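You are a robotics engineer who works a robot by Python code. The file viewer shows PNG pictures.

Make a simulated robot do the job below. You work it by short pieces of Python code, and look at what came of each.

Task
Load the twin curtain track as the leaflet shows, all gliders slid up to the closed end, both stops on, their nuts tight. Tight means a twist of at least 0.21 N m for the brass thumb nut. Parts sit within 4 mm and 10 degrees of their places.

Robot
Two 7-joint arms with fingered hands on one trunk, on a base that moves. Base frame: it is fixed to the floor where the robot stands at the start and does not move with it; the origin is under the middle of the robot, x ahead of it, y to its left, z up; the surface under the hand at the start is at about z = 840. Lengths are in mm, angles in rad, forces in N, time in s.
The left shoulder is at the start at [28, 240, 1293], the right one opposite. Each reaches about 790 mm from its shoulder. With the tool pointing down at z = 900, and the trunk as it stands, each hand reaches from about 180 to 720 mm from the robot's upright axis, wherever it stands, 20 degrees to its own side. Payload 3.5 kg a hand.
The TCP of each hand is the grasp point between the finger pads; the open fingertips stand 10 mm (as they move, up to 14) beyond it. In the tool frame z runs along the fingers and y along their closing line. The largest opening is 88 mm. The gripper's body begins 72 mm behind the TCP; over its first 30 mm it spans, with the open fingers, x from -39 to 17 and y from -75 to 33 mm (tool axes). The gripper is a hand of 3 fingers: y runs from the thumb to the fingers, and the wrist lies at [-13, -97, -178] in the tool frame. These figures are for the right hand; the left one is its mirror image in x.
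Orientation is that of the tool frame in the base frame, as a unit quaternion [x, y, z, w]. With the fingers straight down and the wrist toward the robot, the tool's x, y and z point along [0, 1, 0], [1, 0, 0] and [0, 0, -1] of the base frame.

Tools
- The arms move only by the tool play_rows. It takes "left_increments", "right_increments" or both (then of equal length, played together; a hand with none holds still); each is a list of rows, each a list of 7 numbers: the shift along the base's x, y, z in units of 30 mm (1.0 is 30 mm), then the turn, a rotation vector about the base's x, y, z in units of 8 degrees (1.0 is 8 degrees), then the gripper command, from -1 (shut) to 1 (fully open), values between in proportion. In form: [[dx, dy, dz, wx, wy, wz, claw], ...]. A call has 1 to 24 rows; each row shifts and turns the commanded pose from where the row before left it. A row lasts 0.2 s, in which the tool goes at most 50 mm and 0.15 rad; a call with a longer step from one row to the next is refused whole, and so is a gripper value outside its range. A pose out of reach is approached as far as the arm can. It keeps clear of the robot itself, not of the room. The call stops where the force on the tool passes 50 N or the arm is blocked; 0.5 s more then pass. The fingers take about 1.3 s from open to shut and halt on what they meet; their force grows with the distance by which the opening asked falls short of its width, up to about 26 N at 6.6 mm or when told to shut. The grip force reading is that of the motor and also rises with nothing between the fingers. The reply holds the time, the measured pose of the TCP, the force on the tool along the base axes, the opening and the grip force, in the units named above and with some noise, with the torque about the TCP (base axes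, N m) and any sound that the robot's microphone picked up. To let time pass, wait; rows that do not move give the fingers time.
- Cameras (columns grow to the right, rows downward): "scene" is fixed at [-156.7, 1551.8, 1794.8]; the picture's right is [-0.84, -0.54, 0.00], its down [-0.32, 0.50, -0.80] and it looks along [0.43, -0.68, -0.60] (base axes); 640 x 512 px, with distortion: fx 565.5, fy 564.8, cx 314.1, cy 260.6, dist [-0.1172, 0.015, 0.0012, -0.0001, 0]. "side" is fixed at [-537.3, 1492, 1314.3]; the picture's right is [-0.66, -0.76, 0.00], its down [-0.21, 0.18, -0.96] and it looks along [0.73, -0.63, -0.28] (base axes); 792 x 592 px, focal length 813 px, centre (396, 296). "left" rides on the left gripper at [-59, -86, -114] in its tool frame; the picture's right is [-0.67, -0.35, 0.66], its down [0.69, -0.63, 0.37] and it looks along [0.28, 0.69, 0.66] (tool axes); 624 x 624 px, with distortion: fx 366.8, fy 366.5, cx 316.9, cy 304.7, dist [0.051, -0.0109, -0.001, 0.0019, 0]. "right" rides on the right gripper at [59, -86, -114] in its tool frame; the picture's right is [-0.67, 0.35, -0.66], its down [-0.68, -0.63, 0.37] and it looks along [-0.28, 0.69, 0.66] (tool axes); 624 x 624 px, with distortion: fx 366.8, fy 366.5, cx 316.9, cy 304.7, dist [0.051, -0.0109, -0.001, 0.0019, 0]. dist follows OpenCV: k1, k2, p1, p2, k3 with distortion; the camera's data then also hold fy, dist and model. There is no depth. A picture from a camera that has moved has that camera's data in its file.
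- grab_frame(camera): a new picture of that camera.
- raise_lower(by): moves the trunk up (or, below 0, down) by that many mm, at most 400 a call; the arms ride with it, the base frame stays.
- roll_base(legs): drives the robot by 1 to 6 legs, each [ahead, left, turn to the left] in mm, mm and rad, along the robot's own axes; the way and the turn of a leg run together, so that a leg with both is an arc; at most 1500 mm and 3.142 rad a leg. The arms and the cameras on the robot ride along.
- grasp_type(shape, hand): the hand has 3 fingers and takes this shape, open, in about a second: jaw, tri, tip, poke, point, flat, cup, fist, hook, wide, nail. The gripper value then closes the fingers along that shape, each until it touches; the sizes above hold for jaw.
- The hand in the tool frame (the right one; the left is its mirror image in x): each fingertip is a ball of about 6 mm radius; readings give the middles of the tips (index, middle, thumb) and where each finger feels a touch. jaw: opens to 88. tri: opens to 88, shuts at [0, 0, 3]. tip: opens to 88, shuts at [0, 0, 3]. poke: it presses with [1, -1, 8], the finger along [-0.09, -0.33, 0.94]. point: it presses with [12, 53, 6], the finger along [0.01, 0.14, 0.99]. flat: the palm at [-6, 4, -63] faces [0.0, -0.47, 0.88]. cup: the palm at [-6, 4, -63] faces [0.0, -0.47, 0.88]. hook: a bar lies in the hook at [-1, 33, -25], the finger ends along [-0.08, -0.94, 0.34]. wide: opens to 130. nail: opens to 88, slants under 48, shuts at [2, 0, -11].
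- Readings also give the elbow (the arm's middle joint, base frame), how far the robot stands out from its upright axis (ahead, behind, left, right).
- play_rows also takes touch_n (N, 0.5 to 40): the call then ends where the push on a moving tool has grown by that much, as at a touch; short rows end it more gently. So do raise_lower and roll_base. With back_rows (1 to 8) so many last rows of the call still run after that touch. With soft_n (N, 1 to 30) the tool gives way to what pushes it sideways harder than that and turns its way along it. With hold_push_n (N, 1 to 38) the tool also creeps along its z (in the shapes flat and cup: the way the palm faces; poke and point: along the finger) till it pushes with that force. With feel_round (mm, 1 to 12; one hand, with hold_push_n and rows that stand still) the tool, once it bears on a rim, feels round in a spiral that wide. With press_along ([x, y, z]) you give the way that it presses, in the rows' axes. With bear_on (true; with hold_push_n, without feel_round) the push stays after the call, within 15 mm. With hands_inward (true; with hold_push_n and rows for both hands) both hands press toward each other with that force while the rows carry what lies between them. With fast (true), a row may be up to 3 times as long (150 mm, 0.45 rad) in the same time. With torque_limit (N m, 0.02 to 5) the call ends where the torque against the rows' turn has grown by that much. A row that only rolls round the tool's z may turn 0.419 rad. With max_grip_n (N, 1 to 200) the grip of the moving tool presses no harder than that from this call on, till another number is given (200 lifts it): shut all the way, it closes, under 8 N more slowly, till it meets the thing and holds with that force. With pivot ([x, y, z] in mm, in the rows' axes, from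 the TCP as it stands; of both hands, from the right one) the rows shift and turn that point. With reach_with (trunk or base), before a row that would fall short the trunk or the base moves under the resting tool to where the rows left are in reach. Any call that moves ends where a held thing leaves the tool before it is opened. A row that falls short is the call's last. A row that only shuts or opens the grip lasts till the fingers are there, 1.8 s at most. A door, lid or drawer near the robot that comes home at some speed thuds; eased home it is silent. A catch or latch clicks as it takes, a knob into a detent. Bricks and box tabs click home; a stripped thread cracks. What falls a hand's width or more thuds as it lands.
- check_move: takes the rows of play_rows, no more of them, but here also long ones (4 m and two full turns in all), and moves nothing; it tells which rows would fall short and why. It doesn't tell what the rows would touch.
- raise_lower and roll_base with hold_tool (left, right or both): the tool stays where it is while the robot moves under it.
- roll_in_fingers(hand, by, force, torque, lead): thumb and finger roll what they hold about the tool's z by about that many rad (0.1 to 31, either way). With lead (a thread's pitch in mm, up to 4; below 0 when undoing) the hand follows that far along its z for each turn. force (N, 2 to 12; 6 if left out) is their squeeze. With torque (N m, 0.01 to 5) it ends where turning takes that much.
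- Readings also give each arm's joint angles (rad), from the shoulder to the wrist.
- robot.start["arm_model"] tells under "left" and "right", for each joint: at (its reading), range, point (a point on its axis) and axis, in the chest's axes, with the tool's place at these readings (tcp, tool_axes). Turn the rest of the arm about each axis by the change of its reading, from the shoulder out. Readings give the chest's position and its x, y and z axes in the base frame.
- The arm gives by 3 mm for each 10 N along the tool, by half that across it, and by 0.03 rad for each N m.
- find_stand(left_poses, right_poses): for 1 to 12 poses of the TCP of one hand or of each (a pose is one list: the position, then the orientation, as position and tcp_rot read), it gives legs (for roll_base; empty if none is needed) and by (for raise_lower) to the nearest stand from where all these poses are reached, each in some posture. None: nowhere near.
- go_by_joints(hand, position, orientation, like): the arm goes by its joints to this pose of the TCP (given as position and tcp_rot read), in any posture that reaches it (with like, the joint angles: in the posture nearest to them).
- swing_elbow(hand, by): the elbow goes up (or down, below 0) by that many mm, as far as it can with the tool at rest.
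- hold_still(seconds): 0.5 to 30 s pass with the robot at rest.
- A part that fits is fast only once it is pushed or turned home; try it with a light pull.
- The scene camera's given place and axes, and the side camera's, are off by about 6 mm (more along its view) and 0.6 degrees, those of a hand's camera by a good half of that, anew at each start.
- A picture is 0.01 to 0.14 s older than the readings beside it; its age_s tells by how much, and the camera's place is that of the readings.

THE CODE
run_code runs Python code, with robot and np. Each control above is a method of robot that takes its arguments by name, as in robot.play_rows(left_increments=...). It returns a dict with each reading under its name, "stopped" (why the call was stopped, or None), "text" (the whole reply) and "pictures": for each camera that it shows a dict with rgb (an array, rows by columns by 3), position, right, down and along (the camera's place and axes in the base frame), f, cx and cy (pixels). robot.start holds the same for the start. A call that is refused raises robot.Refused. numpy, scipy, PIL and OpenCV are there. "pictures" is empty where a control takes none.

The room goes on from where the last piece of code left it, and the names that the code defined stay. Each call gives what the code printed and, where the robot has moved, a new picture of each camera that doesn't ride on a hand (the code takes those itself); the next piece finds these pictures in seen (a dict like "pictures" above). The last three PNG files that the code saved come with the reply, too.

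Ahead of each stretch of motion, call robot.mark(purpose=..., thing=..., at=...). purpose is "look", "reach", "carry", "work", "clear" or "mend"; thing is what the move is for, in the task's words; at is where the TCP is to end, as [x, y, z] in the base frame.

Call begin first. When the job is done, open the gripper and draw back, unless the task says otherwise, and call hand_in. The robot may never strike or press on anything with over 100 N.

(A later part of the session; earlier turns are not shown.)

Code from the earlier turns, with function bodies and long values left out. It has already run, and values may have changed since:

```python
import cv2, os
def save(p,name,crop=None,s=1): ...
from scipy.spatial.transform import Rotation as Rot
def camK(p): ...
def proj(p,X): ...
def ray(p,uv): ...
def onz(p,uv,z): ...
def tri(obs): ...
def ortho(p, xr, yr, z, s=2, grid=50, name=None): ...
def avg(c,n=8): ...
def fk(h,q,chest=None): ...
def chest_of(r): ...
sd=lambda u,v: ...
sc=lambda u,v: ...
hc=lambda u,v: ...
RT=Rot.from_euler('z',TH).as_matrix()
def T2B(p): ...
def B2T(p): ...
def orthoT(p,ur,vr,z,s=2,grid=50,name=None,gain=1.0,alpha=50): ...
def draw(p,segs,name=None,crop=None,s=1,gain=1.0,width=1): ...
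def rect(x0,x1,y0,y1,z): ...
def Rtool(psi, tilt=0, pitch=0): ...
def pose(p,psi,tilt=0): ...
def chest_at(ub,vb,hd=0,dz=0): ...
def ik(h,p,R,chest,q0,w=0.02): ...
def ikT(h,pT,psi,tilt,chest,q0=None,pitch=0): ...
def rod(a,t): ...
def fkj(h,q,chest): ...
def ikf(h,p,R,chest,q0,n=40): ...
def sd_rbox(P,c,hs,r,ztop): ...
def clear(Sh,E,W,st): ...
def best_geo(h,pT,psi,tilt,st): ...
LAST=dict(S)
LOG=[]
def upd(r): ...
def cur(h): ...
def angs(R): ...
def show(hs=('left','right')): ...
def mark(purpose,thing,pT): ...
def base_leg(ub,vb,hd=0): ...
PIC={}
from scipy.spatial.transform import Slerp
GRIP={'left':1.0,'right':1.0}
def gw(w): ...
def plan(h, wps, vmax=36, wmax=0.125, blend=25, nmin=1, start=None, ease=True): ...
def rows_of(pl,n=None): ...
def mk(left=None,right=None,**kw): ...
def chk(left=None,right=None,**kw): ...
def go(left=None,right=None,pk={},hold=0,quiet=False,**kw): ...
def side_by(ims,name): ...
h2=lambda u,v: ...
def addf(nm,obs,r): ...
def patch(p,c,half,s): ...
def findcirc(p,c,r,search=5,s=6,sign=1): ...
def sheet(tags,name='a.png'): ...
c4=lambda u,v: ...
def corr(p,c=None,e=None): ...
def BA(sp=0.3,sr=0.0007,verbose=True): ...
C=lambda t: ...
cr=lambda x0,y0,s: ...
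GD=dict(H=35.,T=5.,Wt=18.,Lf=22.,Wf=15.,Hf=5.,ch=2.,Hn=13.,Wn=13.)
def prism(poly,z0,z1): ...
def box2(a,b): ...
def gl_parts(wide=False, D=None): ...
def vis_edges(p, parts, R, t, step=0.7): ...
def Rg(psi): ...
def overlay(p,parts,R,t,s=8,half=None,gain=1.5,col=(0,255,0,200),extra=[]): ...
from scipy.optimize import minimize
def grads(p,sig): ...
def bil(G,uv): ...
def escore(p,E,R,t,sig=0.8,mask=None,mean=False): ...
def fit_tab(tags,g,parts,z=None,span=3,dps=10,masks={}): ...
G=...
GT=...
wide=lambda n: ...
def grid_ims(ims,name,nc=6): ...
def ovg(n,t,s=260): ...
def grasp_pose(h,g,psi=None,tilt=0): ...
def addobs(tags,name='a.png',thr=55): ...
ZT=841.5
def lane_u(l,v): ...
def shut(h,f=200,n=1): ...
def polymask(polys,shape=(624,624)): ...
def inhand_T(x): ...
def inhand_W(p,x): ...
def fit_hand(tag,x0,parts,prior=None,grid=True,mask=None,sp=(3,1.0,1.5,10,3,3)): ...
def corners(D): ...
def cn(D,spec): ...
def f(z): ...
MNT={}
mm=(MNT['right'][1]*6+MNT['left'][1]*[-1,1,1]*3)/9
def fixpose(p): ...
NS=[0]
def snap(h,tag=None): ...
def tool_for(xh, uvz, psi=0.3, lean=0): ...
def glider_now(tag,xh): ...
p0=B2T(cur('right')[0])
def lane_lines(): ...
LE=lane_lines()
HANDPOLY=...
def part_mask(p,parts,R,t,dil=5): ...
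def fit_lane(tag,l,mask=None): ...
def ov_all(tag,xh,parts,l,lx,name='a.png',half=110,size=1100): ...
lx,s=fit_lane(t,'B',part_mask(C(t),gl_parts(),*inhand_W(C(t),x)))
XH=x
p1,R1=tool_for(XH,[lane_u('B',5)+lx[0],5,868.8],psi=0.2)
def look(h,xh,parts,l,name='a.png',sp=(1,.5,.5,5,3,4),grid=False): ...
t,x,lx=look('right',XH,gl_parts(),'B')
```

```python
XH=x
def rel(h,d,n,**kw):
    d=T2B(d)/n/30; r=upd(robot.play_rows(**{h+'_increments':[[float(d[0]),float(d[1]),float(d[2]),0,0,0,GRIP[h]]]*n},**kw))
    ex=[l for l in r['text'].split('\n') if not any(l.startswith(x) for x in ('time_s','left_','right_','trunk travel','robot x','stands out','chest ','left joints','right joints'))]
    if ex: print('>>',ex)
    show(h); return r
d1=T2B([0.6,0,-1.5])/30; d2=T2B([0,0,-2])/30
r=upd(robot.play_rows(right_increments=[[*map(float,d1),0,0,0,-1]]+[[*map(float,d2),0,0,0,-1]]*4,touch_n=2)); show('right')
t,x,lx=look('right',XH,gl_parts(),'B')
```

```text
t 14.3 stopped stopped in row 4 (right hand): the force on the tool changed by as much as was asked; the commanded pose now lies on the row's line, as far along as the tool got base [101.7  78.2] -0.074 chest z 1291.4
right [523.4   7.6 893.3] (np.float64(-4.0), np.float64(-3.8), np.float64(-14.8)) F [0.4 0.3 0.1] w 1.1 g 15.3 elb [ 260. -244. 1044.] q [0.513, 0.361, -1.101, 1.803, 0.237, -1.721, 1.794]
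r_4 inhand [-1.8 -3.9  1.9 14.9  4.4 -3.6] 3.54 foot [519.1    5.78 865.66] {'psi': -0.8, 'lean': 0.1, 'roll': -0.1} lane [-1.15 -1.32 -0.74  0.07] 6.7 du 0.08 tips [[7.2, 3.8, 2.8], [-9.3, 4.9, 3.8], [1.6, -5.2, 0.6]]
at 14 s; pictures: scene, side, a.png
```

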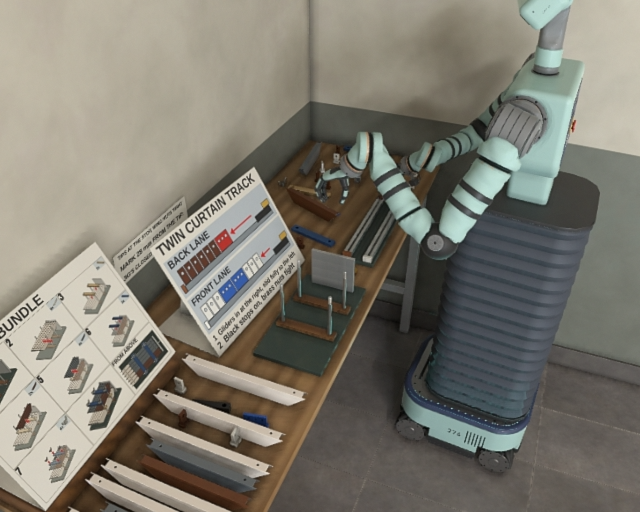

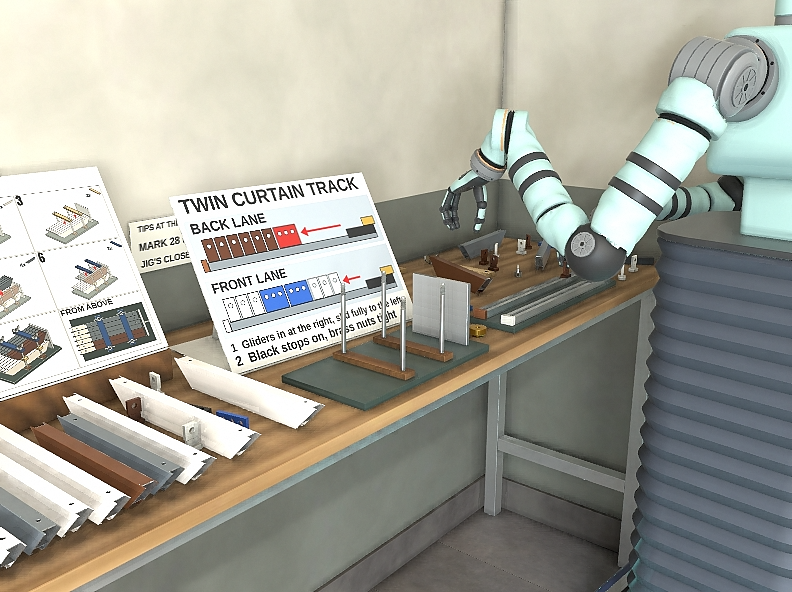

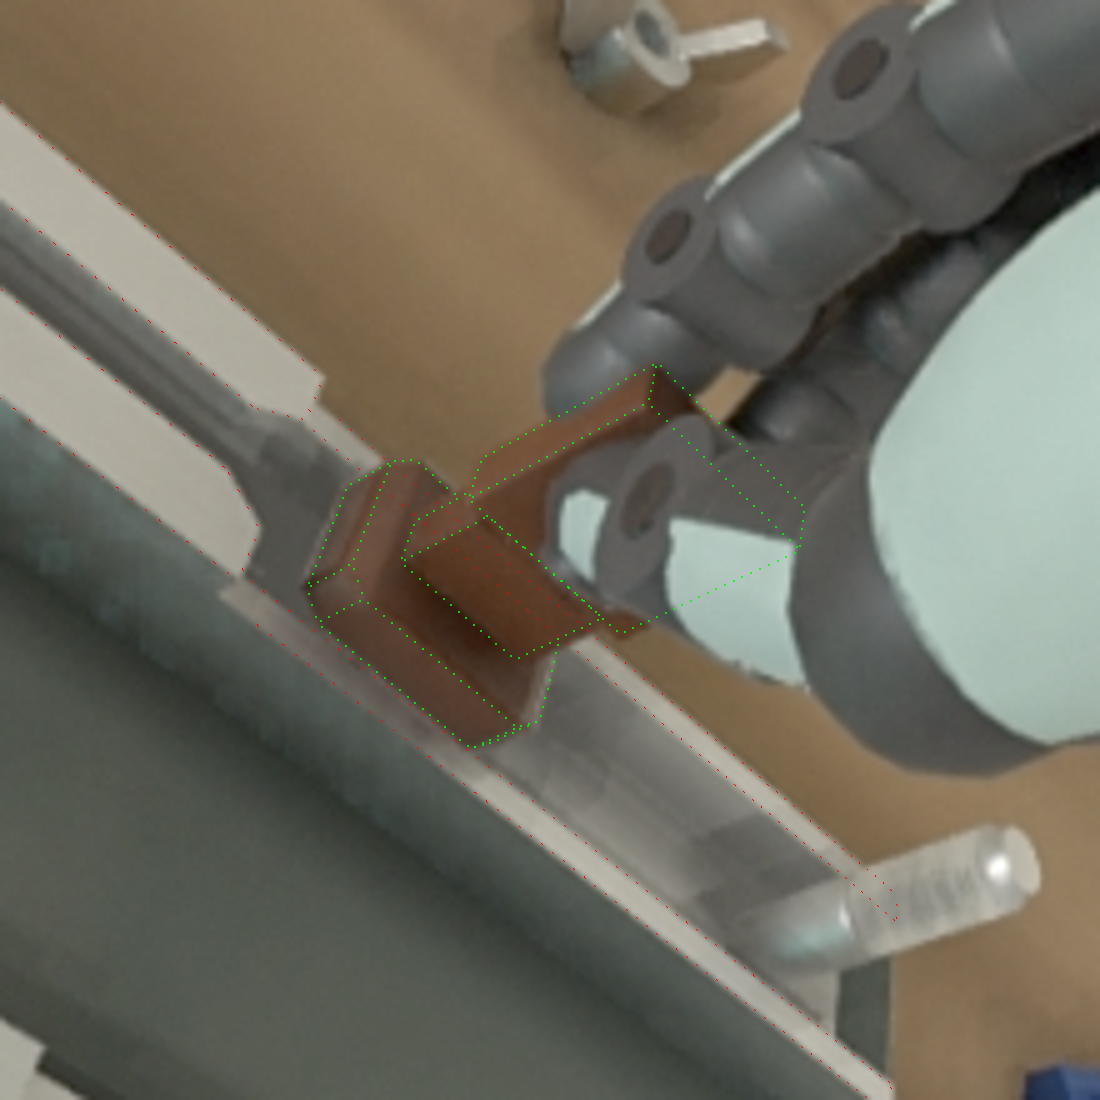

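```python
orthoT(C(t),(500,545),(-25,35),865.8,20,5,'a.png',1.8,alpha=25)
draw(C(t),[],'b.png',(215,340,335,460),10,1.8)
print(LAST['text'])
```

```text
time_s: 14.3
left_position: [510.1, 414.1, 1016.4]
left_tcp_rot: [0.643, 0.766, -0.002, 0.0]
left_ft_force: [0.2, 0.0, 0.2]
left_wrist_torque: [0.01, 0.03, 0.0]
left_width: 33.7
left_grasp_force: 0.1
left_shape: jaw
left_fingertips: [[-5.2, 23.2, 4.1], [8.3, 23.4, 3.5], [0.3, -23.6, 1.7]]
left_joint angles: [0.276, 0.431, -0.03, 2.096, 0.984, -2.046, 1.049]
left_elbow: [179.6, 462.4, 1033.5]
right_position: [514.4, 97.1, 893.3]
right_tcp_rot: [0.668, 0.733, 0.073, 0.111]
right_ft_force: [0.3, 0.4, 0.1]
right_wrist_torque: [-0.03, 0.01, 0.01]
right_width: 1.1
right_grasp_force: 15.3
right_shape: jaw
right_fingertips: [[7.2, 3.8, 2.8], [-9.3, 4.9, 3.8], [1.6, -5.2, 0.6]]
right_touch: [[7.2, 0.3, 2.8], [-9.3, 0.3, 2.6], [0.1, -4.6, 3.0]]
right_joint angles: [0.513, 0.361, -1.101, 1.803, 0.237, -1.721, 1.794]
right_elbow: [297.5, -195.5, 1043.5]
right joints allow a turn about the tool's z of: [0.698, -4.014]
trunk travel left (down, up): [-365.0, 89.0]
robot x, y, heading: [86.8, 94.4, 0.098]
stands out: [502.0, 262.0, 427.0, 369.0]
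chest position: [68.2, 92.5, 1291.4]
chest axes: [[0.9953, 0.0932, -0.0246], [-0.0933, 0.9956, -0.0006], [0.0244, 0.0029, 0.9997]]
stopped in row 4 (right hand): the force on the tool changed by as much as was asked; the commanded pose now lies on the row's line, as far along as the tool got
at 14 s; pictures: a.png, b.png
```

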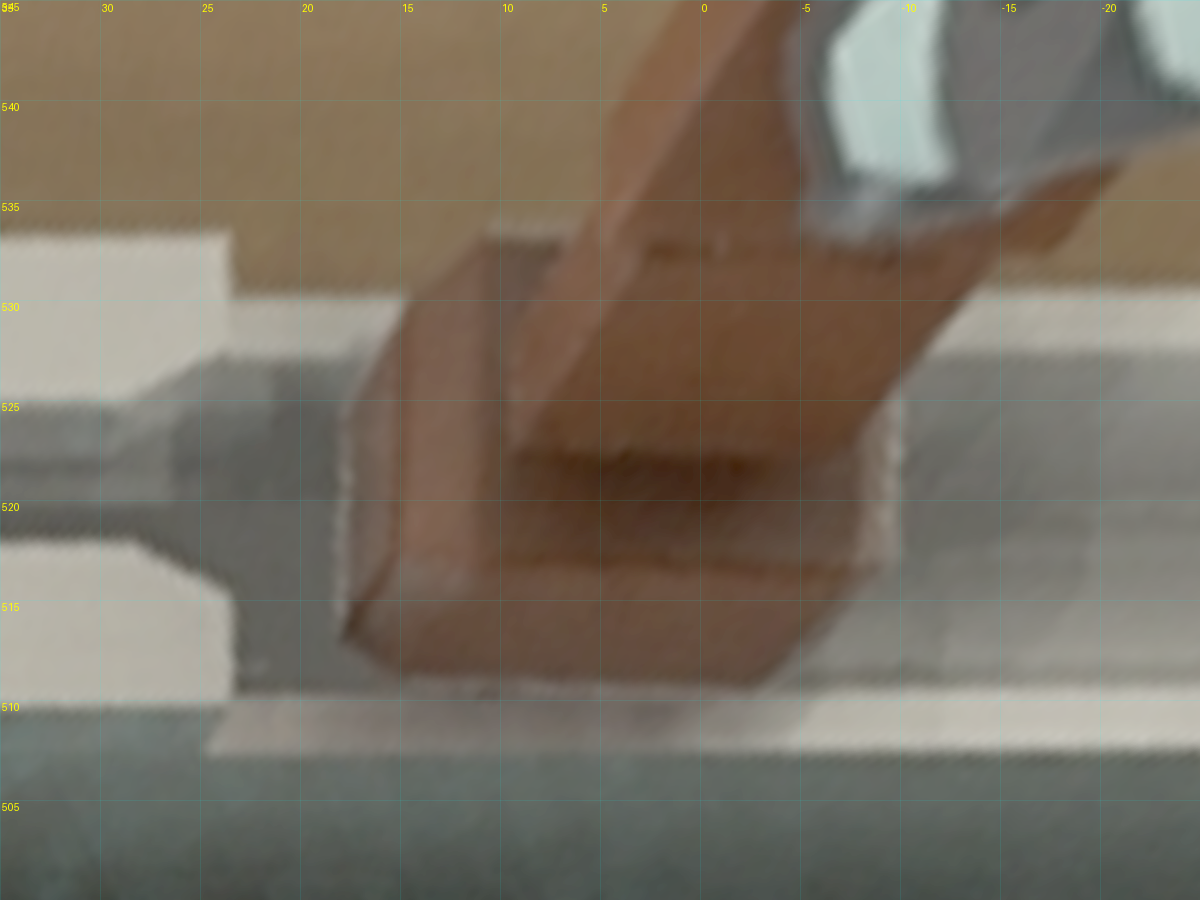

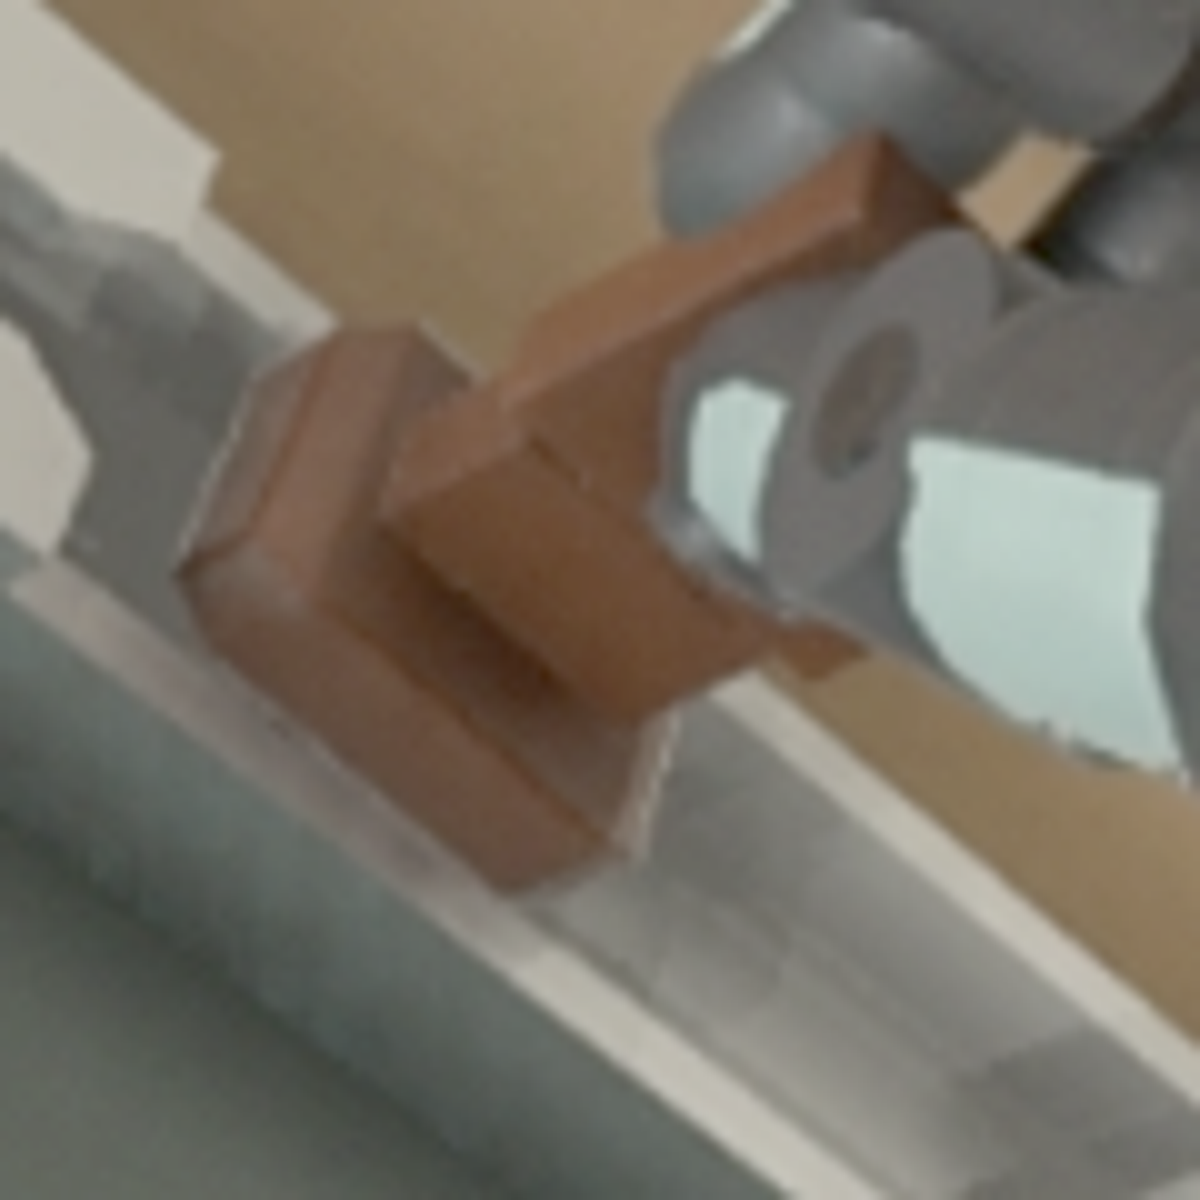

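```python
XH=x
def seq_rows(h,poses,grip=None):
    p0,R0=cur(h); rows=[]
    for p,R in poses:
        p=T2B(p); rows.append(list(map(float,np.r_[(p-p0)/30,Rot.from_matrix(R@R0.T).as_rotvec()/np.radians(8),GRIP[h] if grip is None else grip]))); p0,R0=p,R
    return rows
def play(h,rows,**kw):
    r=upd(robot.play_rows(**{h+'_increments':rows},**kw)); 
    if not r['stopped']: GRIP[h]=rows[-1][6]
    ex=[l for l in r['text'].split('\n') if not any(l.startswith(x) for x in ('time_s','left_','right_','trunk travel','robot x','stands out','chest ','left joints','right joints','stopped'))]
    if ex: print('>>',ex)
    show(h); return r
u0=lane_u('B',6)+lx[0]; zw=866.5+lx[2]
ps=[tool_for(XH,[u0+du,6,zw+dz],psi=1.0,lean=ln) for du,dz,ln in [(0.1,0.3,4),(0.9,-0.8,5),(0.9,-2.5,4),(0.3,-4.6,2),(0,-6.7,0)]]
play('right',seq_rows('right',ps),touch_n=4)
t,x,lx=look('right',XH,gl_parts(),'B')
```

```text
t 15.7 stopped None base [101.7  78.2] -0.074 chest z 1291.4
right [521.9   7.8 887.7] (np.float64(-2.5), np.float64(-3.9), np.float64(-15.2)) F [1.3 0.3 0.3] w 1.3 g 14.9 elb [ 260. -247. 1040.] q [0.511, 0.372, -1.115, 1.792, 0.213, -1.676, 1.78]
r_5 inhand [-1.3 -3.5  2.  11.6  3.4 -5.3] 3.74 foot [520.93   6.5  859.58] {'psi': 2.2, 'lean': -3.4, 'roll': 1.1} lane [-1.13  0.07 -0.6  -0.14] 7.1 du 1.90 tips [[7.2, 3.8, 2.8], [-9.3, 4.9, 3.8], [1.6, -5.2, 0.6]]
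at 16 s; pictures: scene, side, a.png
```

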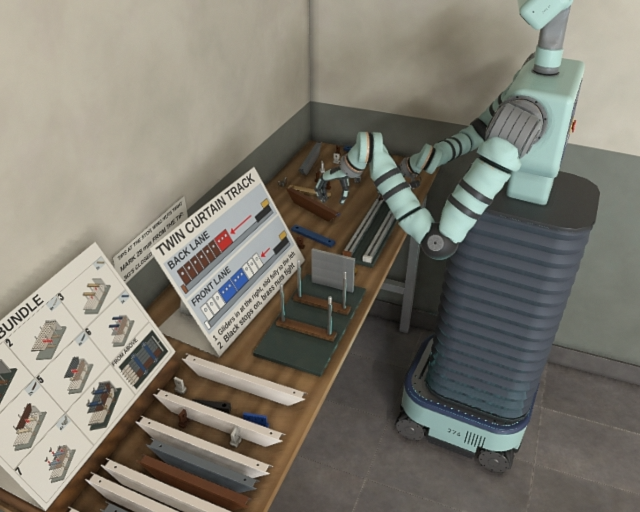

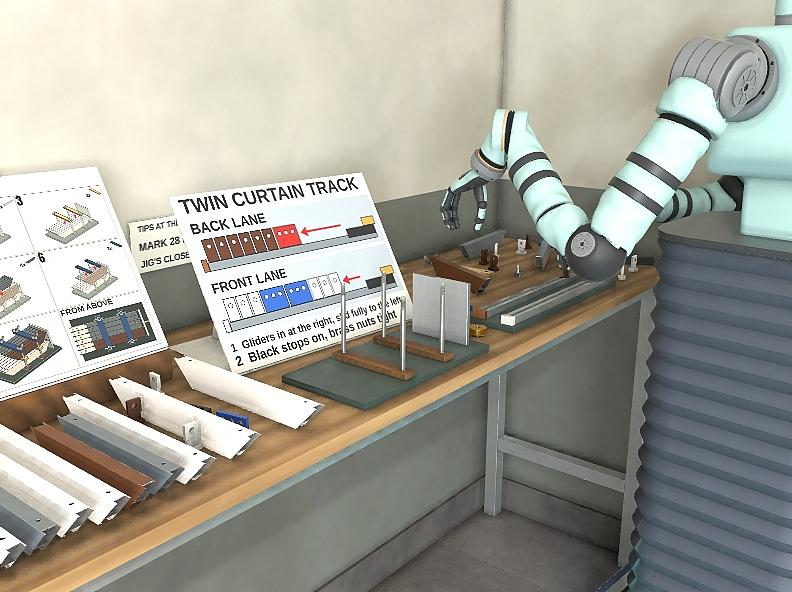

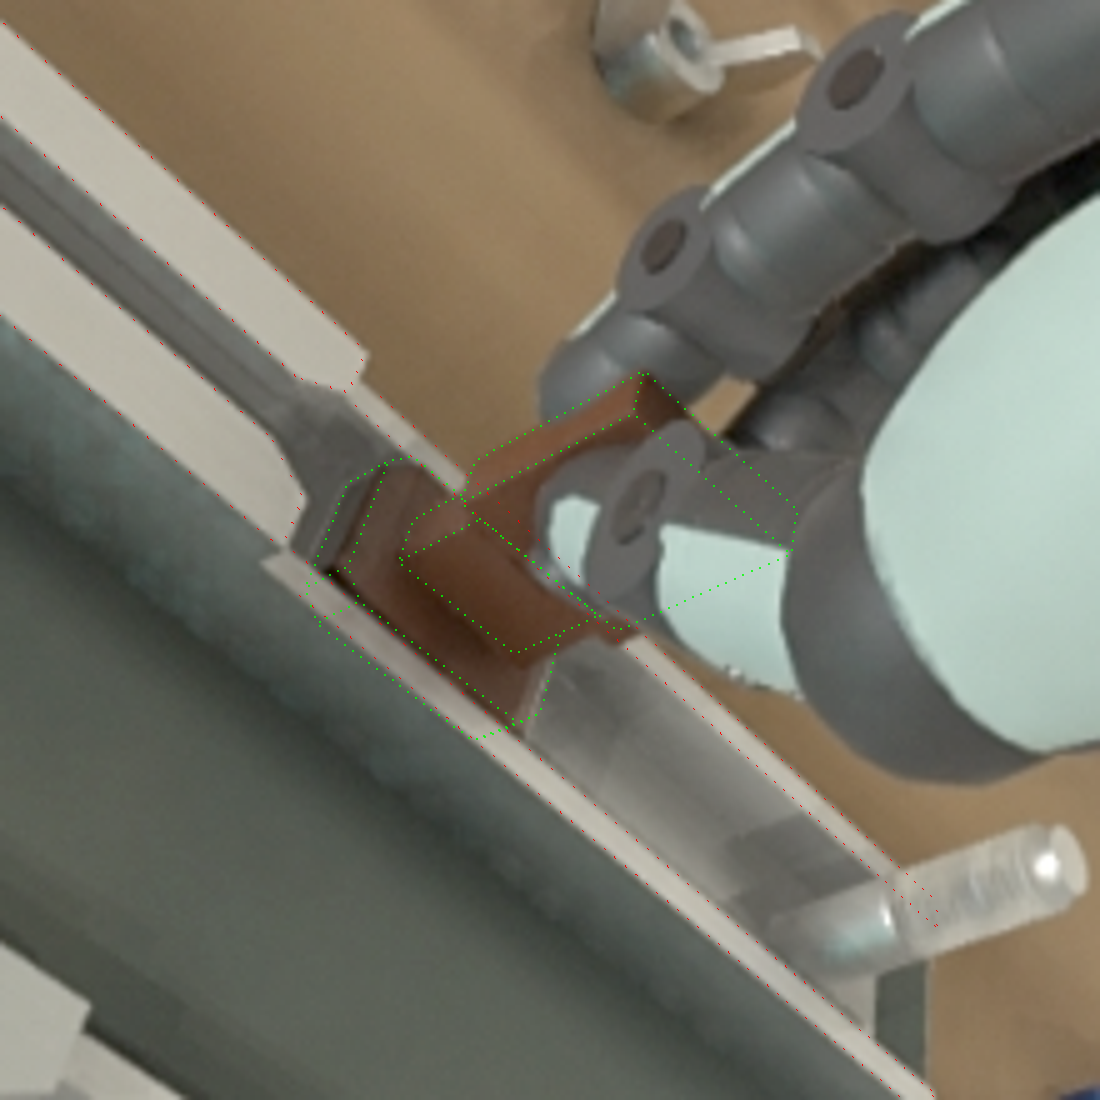

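```python
p0=B2T(cur('right')[0]); mark('work','brown glider',p0+[0,38,0])
rel('right',[-0.2,38,-0.2],8,touch_n=5)
t=snap('right'); print(glider_now(t,XH)); draw(C(t),[],'a.png',(180,280,400,500),5,1.5)
```

```text
t 17.7 stopped None base [101.7  78.2] -0.074 chest z 1291.0
right [523.5  45.7 887.6] (np.float64(-2.6), np.float64(-3.8), np.float64(-15.1)) F [ 1.  -0.3 -0.1] w 1.2 g 15.4 elb [ 267. -211. 1039.] q [0.539, 0.257, -1.136, 1.703, 0.202, -1.714, 1.805]
(array([519.39,  44.11, 858.44]), {'psi': 0.4, 'lean': -0.2, 'roll': -0.1})
at 18 s; pictures: scene, side, a.png
```

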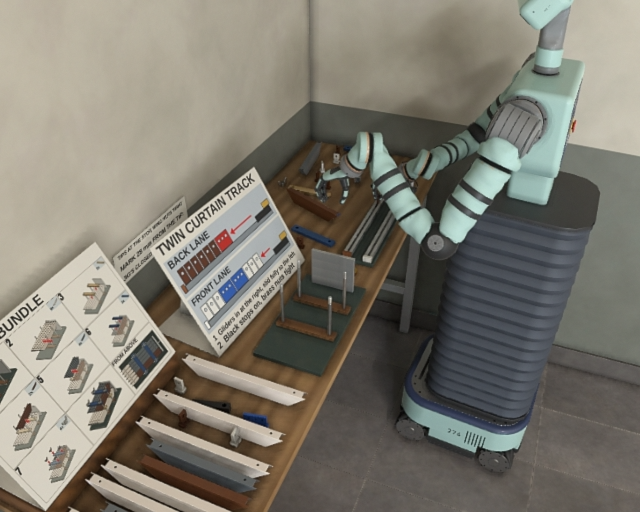

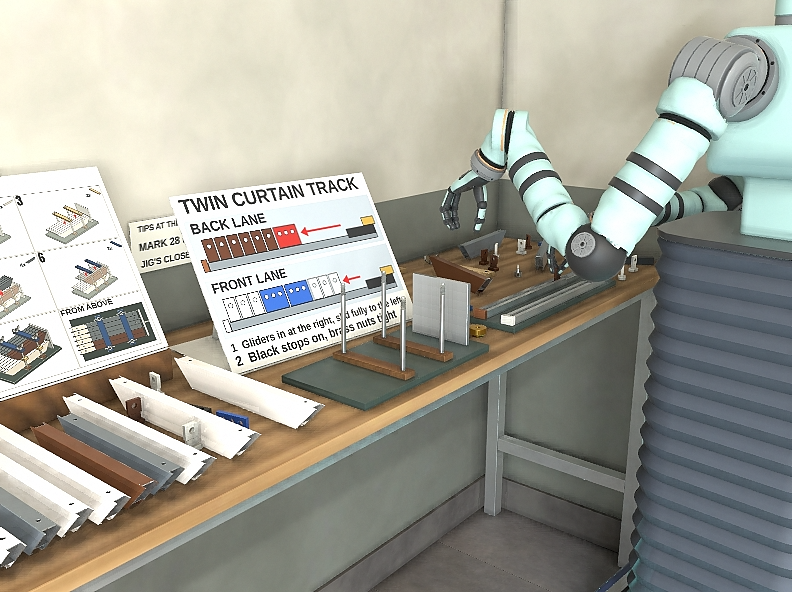

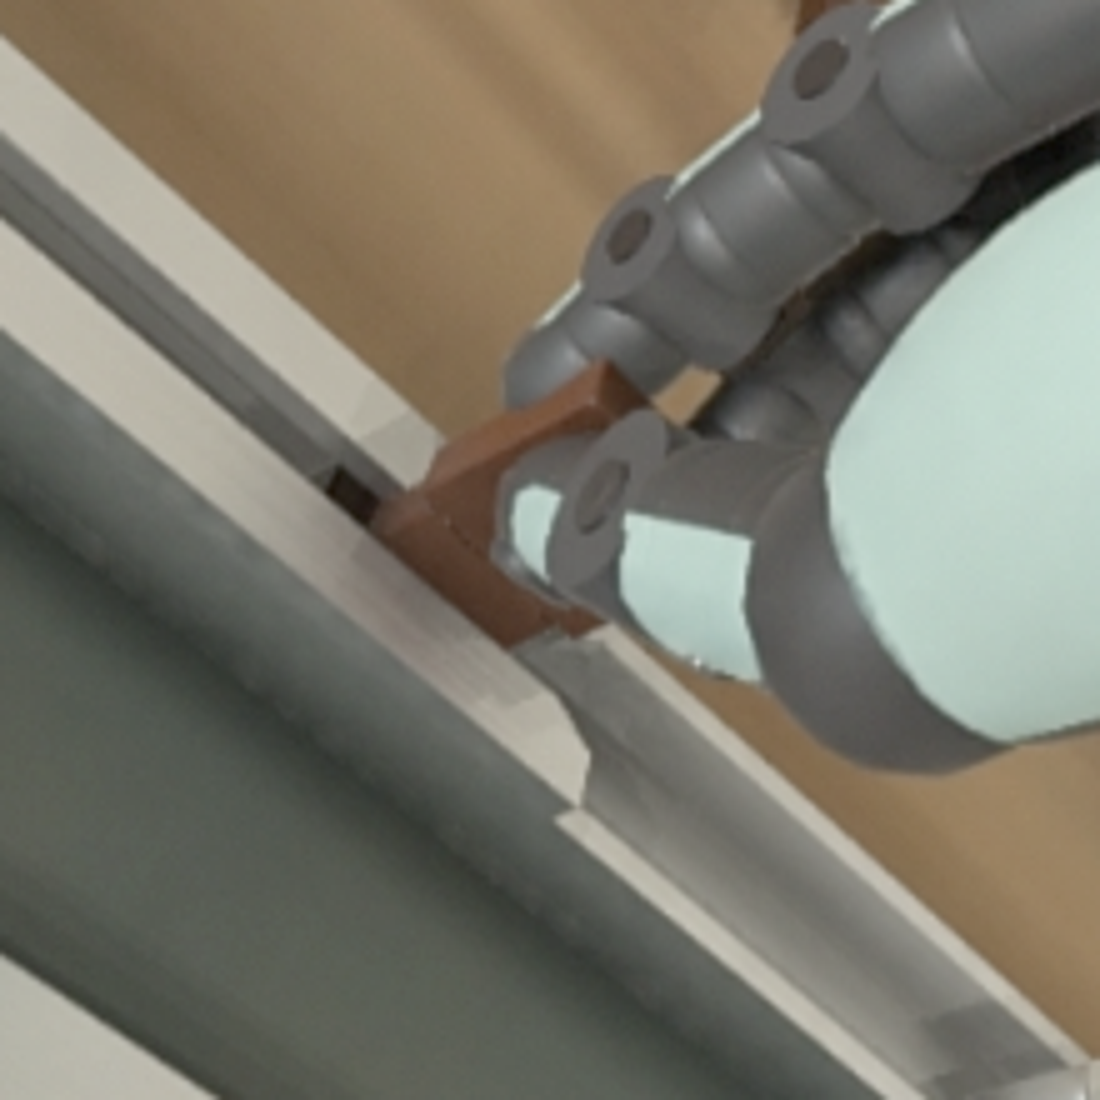

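```python
tl=snap('left')
print(B2T(onz(C(tl),h2(805,693),ZT+3)),B2T(onz(C(tl),h2(770,665),ZT+35)))
best=max([fit_tab([tl],[668,330,a],gl_parts(),span=4,dps=15) for a in (-60,-30,0,30,60,90)],key=lambda r:r[1]); print(best)
G['B5']=best[0]
for n in ['B2','B3','B4','W1','W2','W3','W4','Bl1','Rd']: G[n],s=fit_tab(GT[n],G[n],gl_parts(wide(n)),span=0); print(n,G[n].round(1))
side_by([ovg('B5',tl,600),ovg('W4','r0',600)],'a.png')
```

```text
[665.92699339 335.97545575 844.5       ] [667.43214264 333.29299352 876.5       ]
(array([666.1293    , 334.25430867,  92.17098849]), np.float64(3.5647326931331675))
B2 [722.  -21.2  85.8]
B3 [772.9 -57.9  -5. ]
B4 [ 780.4 -277.9   47.2]
W1 [ 784.7 -129.5   22.6]
W2 [ 761.9 -213.3   90.1]
W3 [ 466.3 -226.6   -0. ]
W4 [ 455.5 -139.6   27.7]
Bl1 [ 524.9 -137.1  -67.2]
Rd [ 535.1 -210.7   20.5]
at 18 s; pictures: a.png
```

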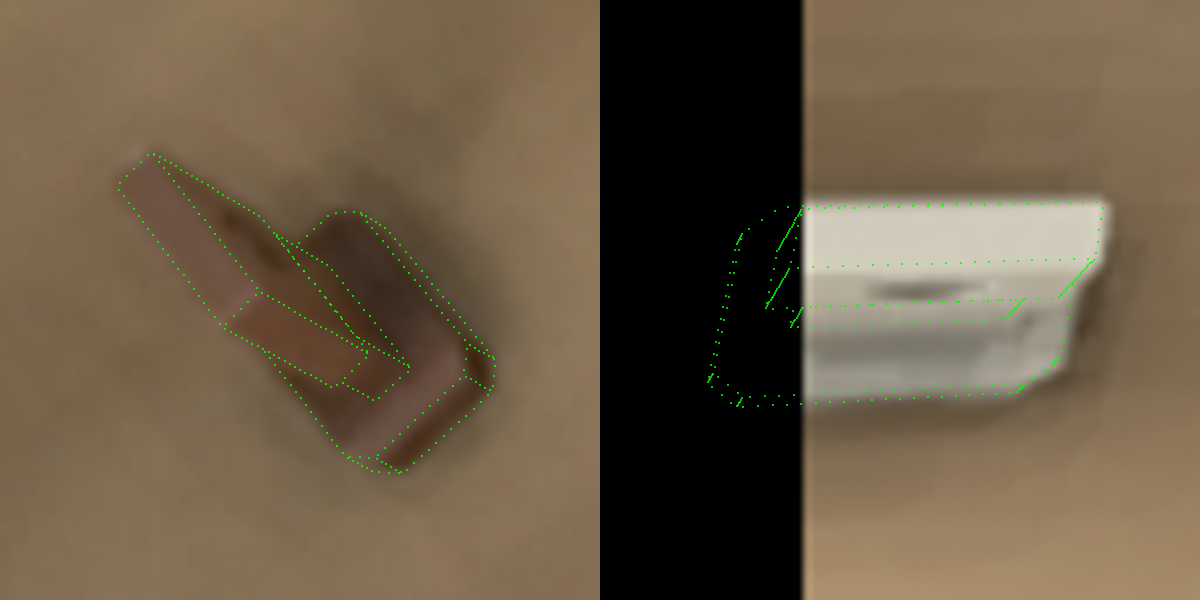

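```python
PITCH=-14
def grasp_pose(h,g,psi=None,tilt=0,dy=-1.5):
    psi=g[2] if psi is None else psi; R=Rtool(psi,tilt,PITCH); sx=-1.6 if h=='right' else 1.6
    c=T2B([g[0],g[1],ZT+GD['H']-9])-R@np.array([sx,dy,2.5])
    return B2T(c),R
print(angs(Rtool(0,0,-14)),Rtool(0,0,-14)[:,2])
def predict(h,poses,n=12,ch=None):
    q=np.array(LAST[h+'_joint angles']); ch=ch or chest_of(LAST); p0,R0=cur(h)
    for p,R in poses:
        p=T2B(p); sl=Slerp([0,1],Rot.from_matrix([R0,R]))
        for s in np.linspace(0,1,n+1)[1:]: q,e,pts=ikf(h,p0+(p-p0)*s,sl(s).as_matrix(),ch,q)
        p0,R0=p,R; pts=B2T(pts); print('  err %.1f'%e,q.round(2),'elb',pts[3].round(),'wr',pts[5].round())
for tilt in (0,-15,15):
    p,R=grasp_pose('left',G['B5'],tilt=tilt); print('tilt',tilt); predict('left',[(p+[0,-10,50],R),(p,R)])
    chk(left=[(p+[0,-10,50],R),(p,R)])
p,R=grasp_pose('right',G['W4']); p0=B2T(cur('right')[0])
predict('right',[(p+[0,0,60],R),(p,R)])
chk(right=[(p0+[0,0,35],None),(p+[0,0,55],R),(p,R),(p+[0,0,50],R),([462,5,910],Rtool(0,0,-15)),([462,5,887],None),([462,45,887],None)])
```

```text
(np.float64(0.0), np.float64(-0.0), np.float64(-14.0)) [ 0.2383522   0.0414057  -0.97029573]
tilt 0
  err 0.2 [ 0.87 -0.03  0.14  0.72 -0.11 -2.19  2.55] elb [ 384.  255. 1110.] wr [ 660.  188. 1070.]
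  err 0.1 [ 0.99  0.03  0.06  0.32 -0.13 -1.91  2.62] elb [ 406.  257. 1140.] wr [ 660.  198. 1020.]
check 16 every row is in reach
left fingertips at the last pose, as now bent (base frame): [[602.0, 468.0, 872.0], [588.0, 465.0, 872.0], [606.0, 421.0, 862.0]]
tilt -15
  err 0.0 [ 0.69 -0.08  0.09  1.02 -0.29 -2.05  2.57] elb [ 342.  255. 1069.] wr [ 621.  186. 1062.]
  err 0.1 [ 0.7  -0.03  0.06  0.82 -0.3  -1.9   2.65] elb [ 349.  265. 1072.] wr [ 621.  196. 1012.]
check 16 every row is in reach
left fingertips at the last pose, as now bent (base frame): [[600.0, 466.0, 874.0], [587.0, 463.0, 870.0], [607.0, 421.0, 864.0]]
tilt 15
  err 11.7 [ 1.2  -0.11  1.34  0.37 -1.32 -1.89  2.27] elb [ 419.  230. 1175.] wr [ 685.  193. 1074.]
  err 25.3 [ 1.17 -0.12  1.61  0.37 -1.66 -1.68  2.24] elb [ 412.  234. 1160.] wr [ 668.  207. 1032.]
check 16 left hand would fall short: row 14, 15, 16 (row 14: the arm is stretched; short by 8.0 mm and 0.052 rad; the last pose is in reach with the trunk moved by -150.0 mm; with reach_with the robot looks for a place from which the rows are in reach)
left fingertips at the last pose, as now bent (base frame): [[603.0, 467.0, 870.0], [590.0, 465.0, 874.0], [605.0, 421.0, 863.0]]
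  err 0.0 [ 0.57  1.23 -1.25  2.2   0.18 -0.72  1.42] elb [ 204. -435. 1201.] wr [ 340. -213. 1080.]
  err 0.1 [ 0.46  1.11 -1.25  2.02  0.   -0.62  1.43] elb [ 197. -419. 1159.] wr [ 340. -213. 1020.]
check 17 every row is in reach
right fingertips at the last pose, as now bent (base frame): [[451.0, 131.0, 884.0], [454.0, 115.0, 884.0], [443.0, 125.0, 884.0]]
at 18 s; pictures: scene, side
```

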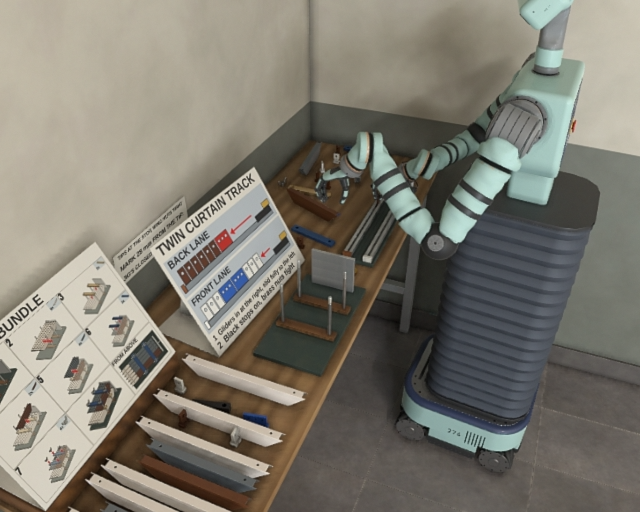

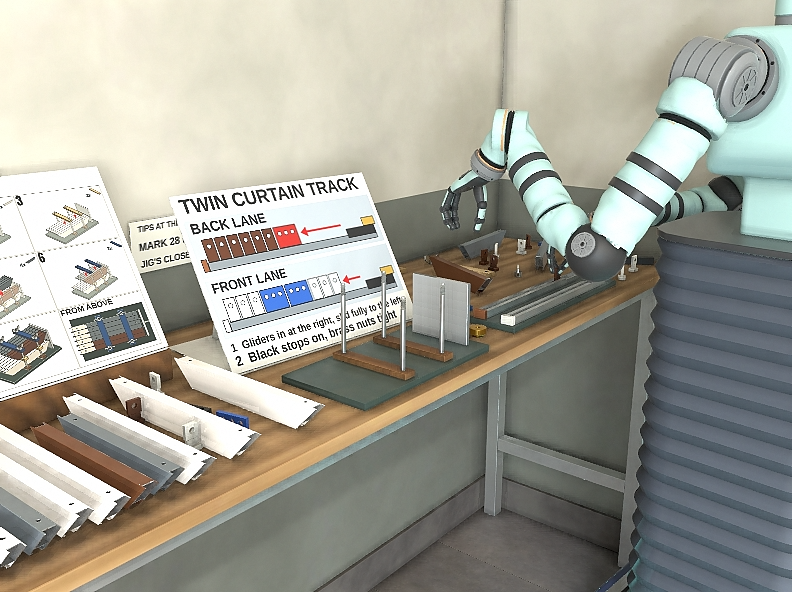

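```python
def release(h,w=22):
    r=upd(robot.play_rows(**{h+'_increments':[[0,0,0,0,0,0,gw(w)]]})); GRIP[h]=gw(w); print('released',LAST[h+'_width'],LAST['time_s'])
p0=B2T(cur('right')[0])
mark('clear','brown glider',p0+[0,0,35]); release('right')
pL,RL=grasp_pose('left',G['B5'],tilt=-10)
mark('reach','brown glider',pL+[0,-2,26])
go(right=[(p0+[0,0,40],None),([630,-130,1030],Rtool(-8,0,PITCH),gw(26))],left=[([640,300,960],Rtool(65,-7,-10)),(pL+[0,-2,26],RL,gw(26))],pk=dict(blend=12))
t=snap('left'); tr=snap('right')
g,s=fit_tab([t],G['B5'],gl_parts(),span=1.5,dps=4,masks={t:polymask([HANDPOLY['left']])}); print(g,s)
overlay(C(t),gl_parts(),Rg(g[2]),T2B([g[0],g[1],ZT]),700,half=70).save('a.png'); save(PIC[t],'b.png',None,1.5); save(PIC[tr],'c.png',None,1.5)
```

```text
released 21.3 19.0
>> ["left joints allow a turn about the tool's z of: [6.283, -0.698]", "right joints allow a turn about the tool's z of: [1.396, -5.236]", 'the right forearm leant on something, up to 35 N', 'stops so far: 1', 'stopped in row 14 (right hand): the arm was blocked (forearm on something outside); the commanded pose is now the measured one']
t 22.2 stopped stopped in row 14 (right hand): the arm was blocked (forearm on something outside); the commanded pose is now the measured one base [101.7  78.2] -0.074 chest z 1290.0
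left [652.1 315.  929. ] (np.float64(79.5), np.float64(-8.3), np.float64(-11.8)) F [-0.3  1.4 -1. ] w 23.5 g 12.7 elb [ 322.  295. 1047.] q [0.56, 0.051, -0.147, 1.306, 0.04, -2.178, 2.375]
right [ 608.6  -94.3 1009.4] (np.float64(-6.8), np.float64(-0.3), np.float64(-14.1)) F [0.5 0.3 0. ] w 24.7 g 0.0 elb [ 291. -307. 1095.] q [0.642, 0.592, -0.744, 1.913, 0.625, -1.681, 1.545]
[669.85996048 332.81213984  92.24381724] 5.12640766176895
at 22 s; pictures: scene, side, a.png, b.png, c.png
```

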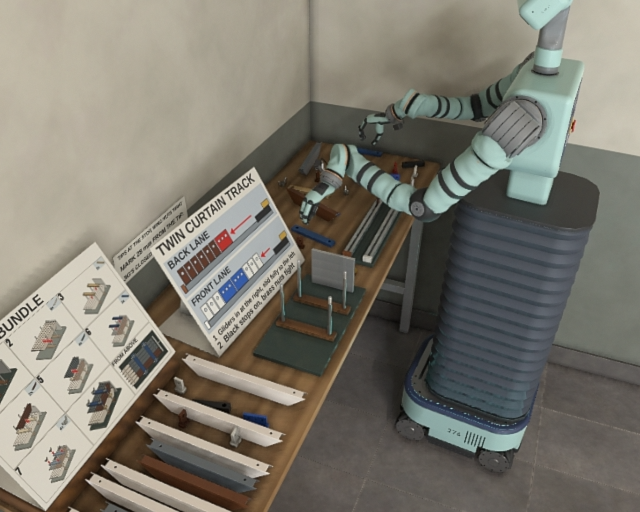

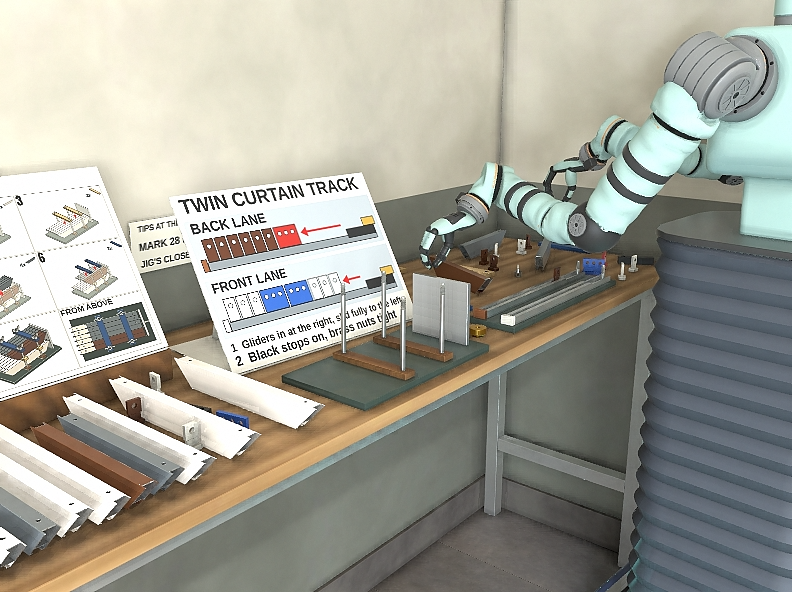

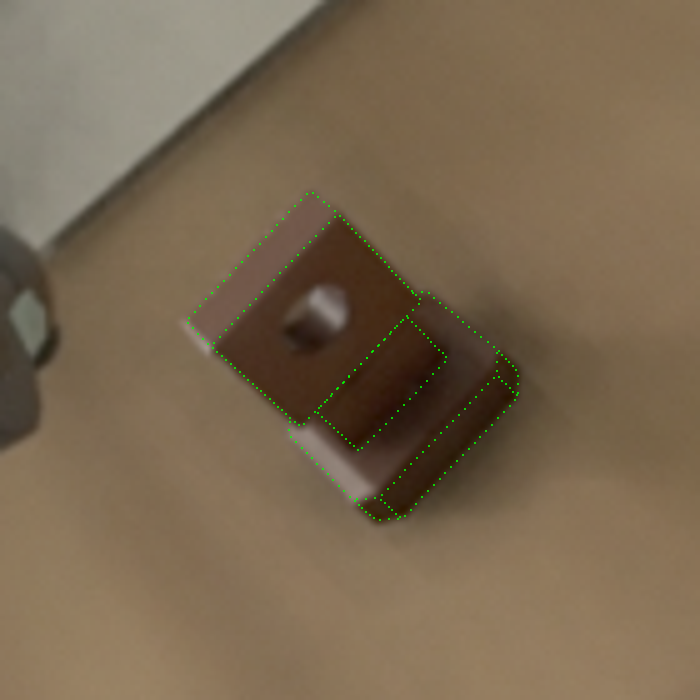

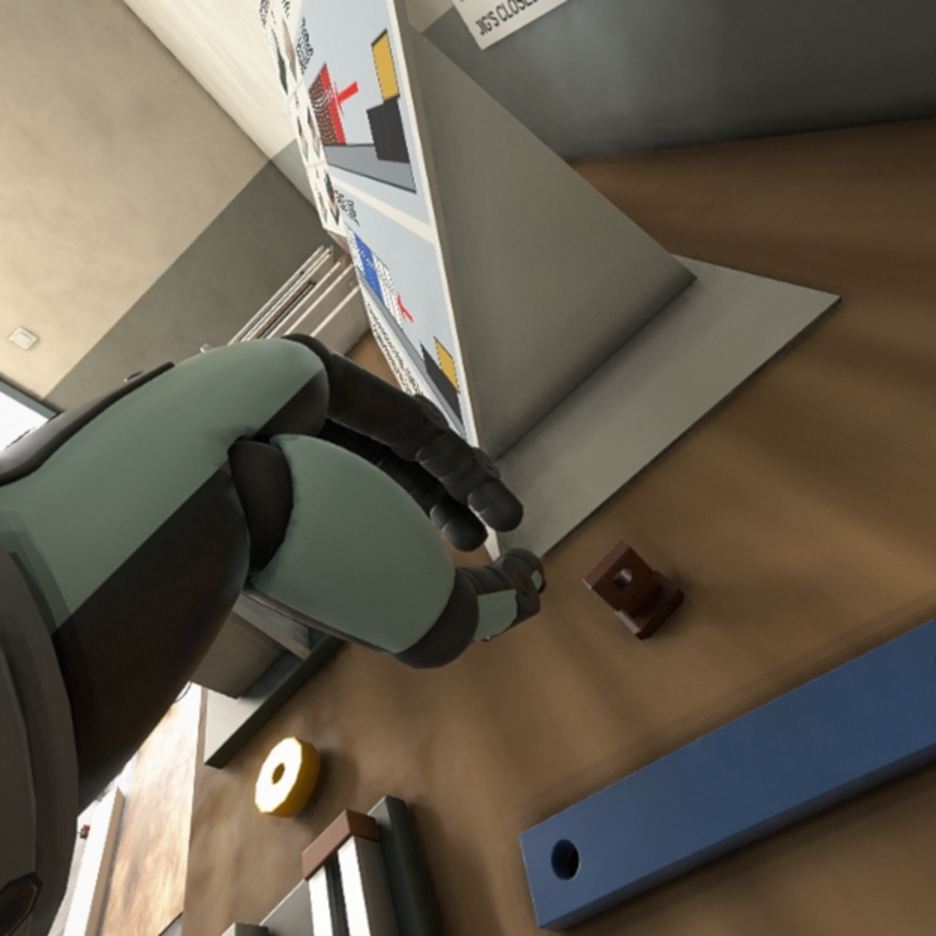

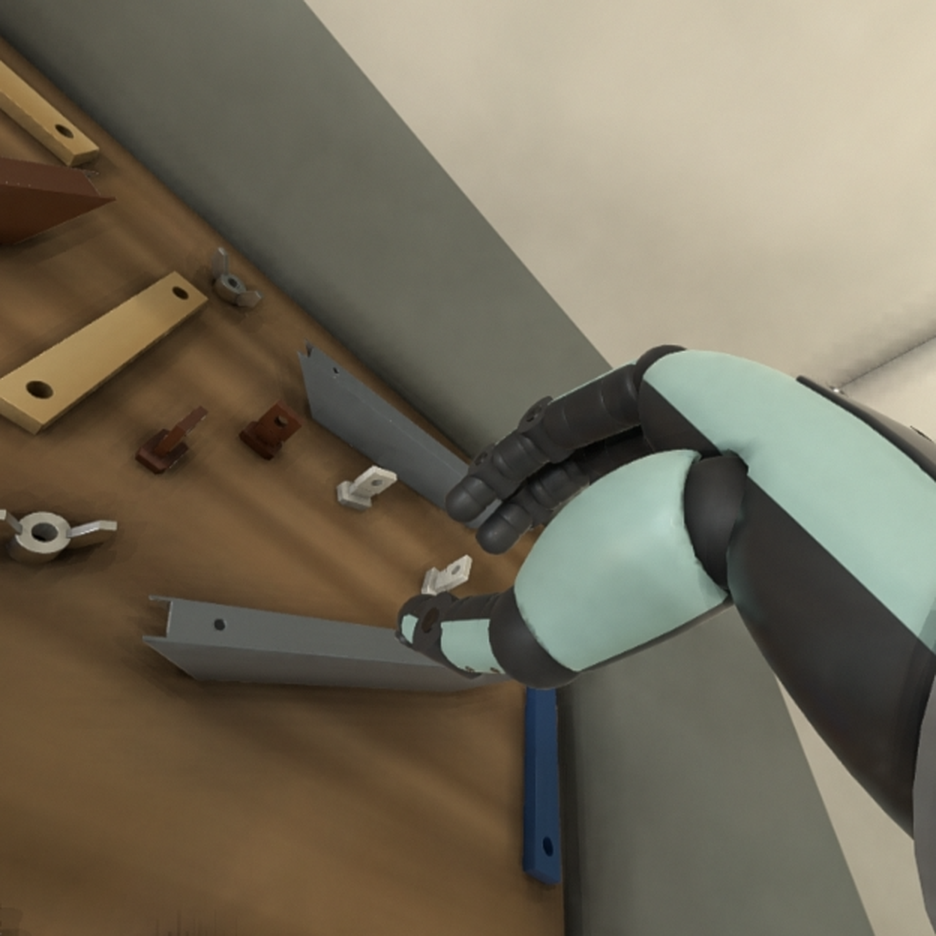

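```python
def sim_path(h,q,ch,poses,n=10,W=None):
    out=[]; p0,R0=fkj(h,q,ch)[:2]
    for p,R in poses:
        sl=Slerp([0,1],Rot.from_matrix([R0,R]))
        for s in np.linspace(0,1,n+1)[1:]: q,e,pts=ikf(h,p0+(p-p0)*s,sl(s).as_matrix(),ch,q); out.append((q,e,B2T(pts)))
        p0,R0=p,R
    return out
for h in ('right','left'):
    Ls=[L for L in LOG if h+'_position' in L]
    for A,B in zip(Ls[:-1],Ls[1:]):
        if np.linalg.norm(np.array(A[h+'_position'])-B[h+'_position'])<8: continue
        o=sim_path(h,np.array(A[h+'_joint angles']),chest_of(B),[(np.array(B[h+'_position']),Rot.from_quat(B[h+'_tcp_rot']).as_matrix())])
        print(h,B['time_s'],'from',B2T(A[h+'_elbow']).round(),'pred',o[-1][2][3].round(),'real',B2T(B[h+'_elbow']).round())
mark('mend','right elbow away from the wall',B2T(cur('right')[0]))
r=upd(robot.swing_elbow(hand='right',by=-60)); print(r['text'].split('\n')[-3:]); show('right')
```

```text
right 6.3 from [ 307. -111. 1069.] pred [ 236. -127. 1019.] real [ 286. -205. 1048.]
right 7.5 from [ 286. -205. 1048.] pred [ 307. -186. 1064.] real [ 305. -186. 1055.]
right 8.4 from [ 305. -186. 1055.] pred [ 302. -188. 1060.] real [ 301. -195. 1061.]
right 12.2 from [ 303. -190. 1060.] pred [ 271. -266. 1059.] real [ 270. -267. 1056.]
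right 13.1 from [ 270. -267. 1056.] pred [ 262. -244. 1044.] real [ 261. -246. 1041.]
right 17.7 from [ 260. -247. 1040.] pred [ 267. -211. 1039.] real [ 267. -211. 1039.]
right 22.2 from [ 267. -211. 1039.] pred [ 297. -312. 1104.] real [ 291. -307. 1095.]
left 6.3 from [ 286.  251. 1032.] pred [ 255.  389. 1018.] real [ 258.  426. 1032.]
left 22.2 from [ 256.  425. 1034.] pred [ 317.  274. 1044.] real [ 322.  295. 1047.]
['chest position: [67.5, 92.6, 1290.6]', 'chest axes: [[0.9953, 0.0932, -0.0247], [-0.0933, 0.9956, -0.0006], [0.0246, 0.0029, 0.9997]]', 'stops so far: 1']
t 23.1 stopped None base [101.6  78.2] -0.074 chest z 1290.6
right [ 608.8  -93.7 1009.3] (np.float64(-6.6), np.float64(-0.2), np.float64(-14.0)) F [-0.3  0.4  0.3] w 24.7 g 0.0 elb [ 256. -238. 1038.] q [0.454, 0.293, -0.438, 1.901, 0.454, -1.695, 1.171]
at 23 s; pictures: scene, side
```

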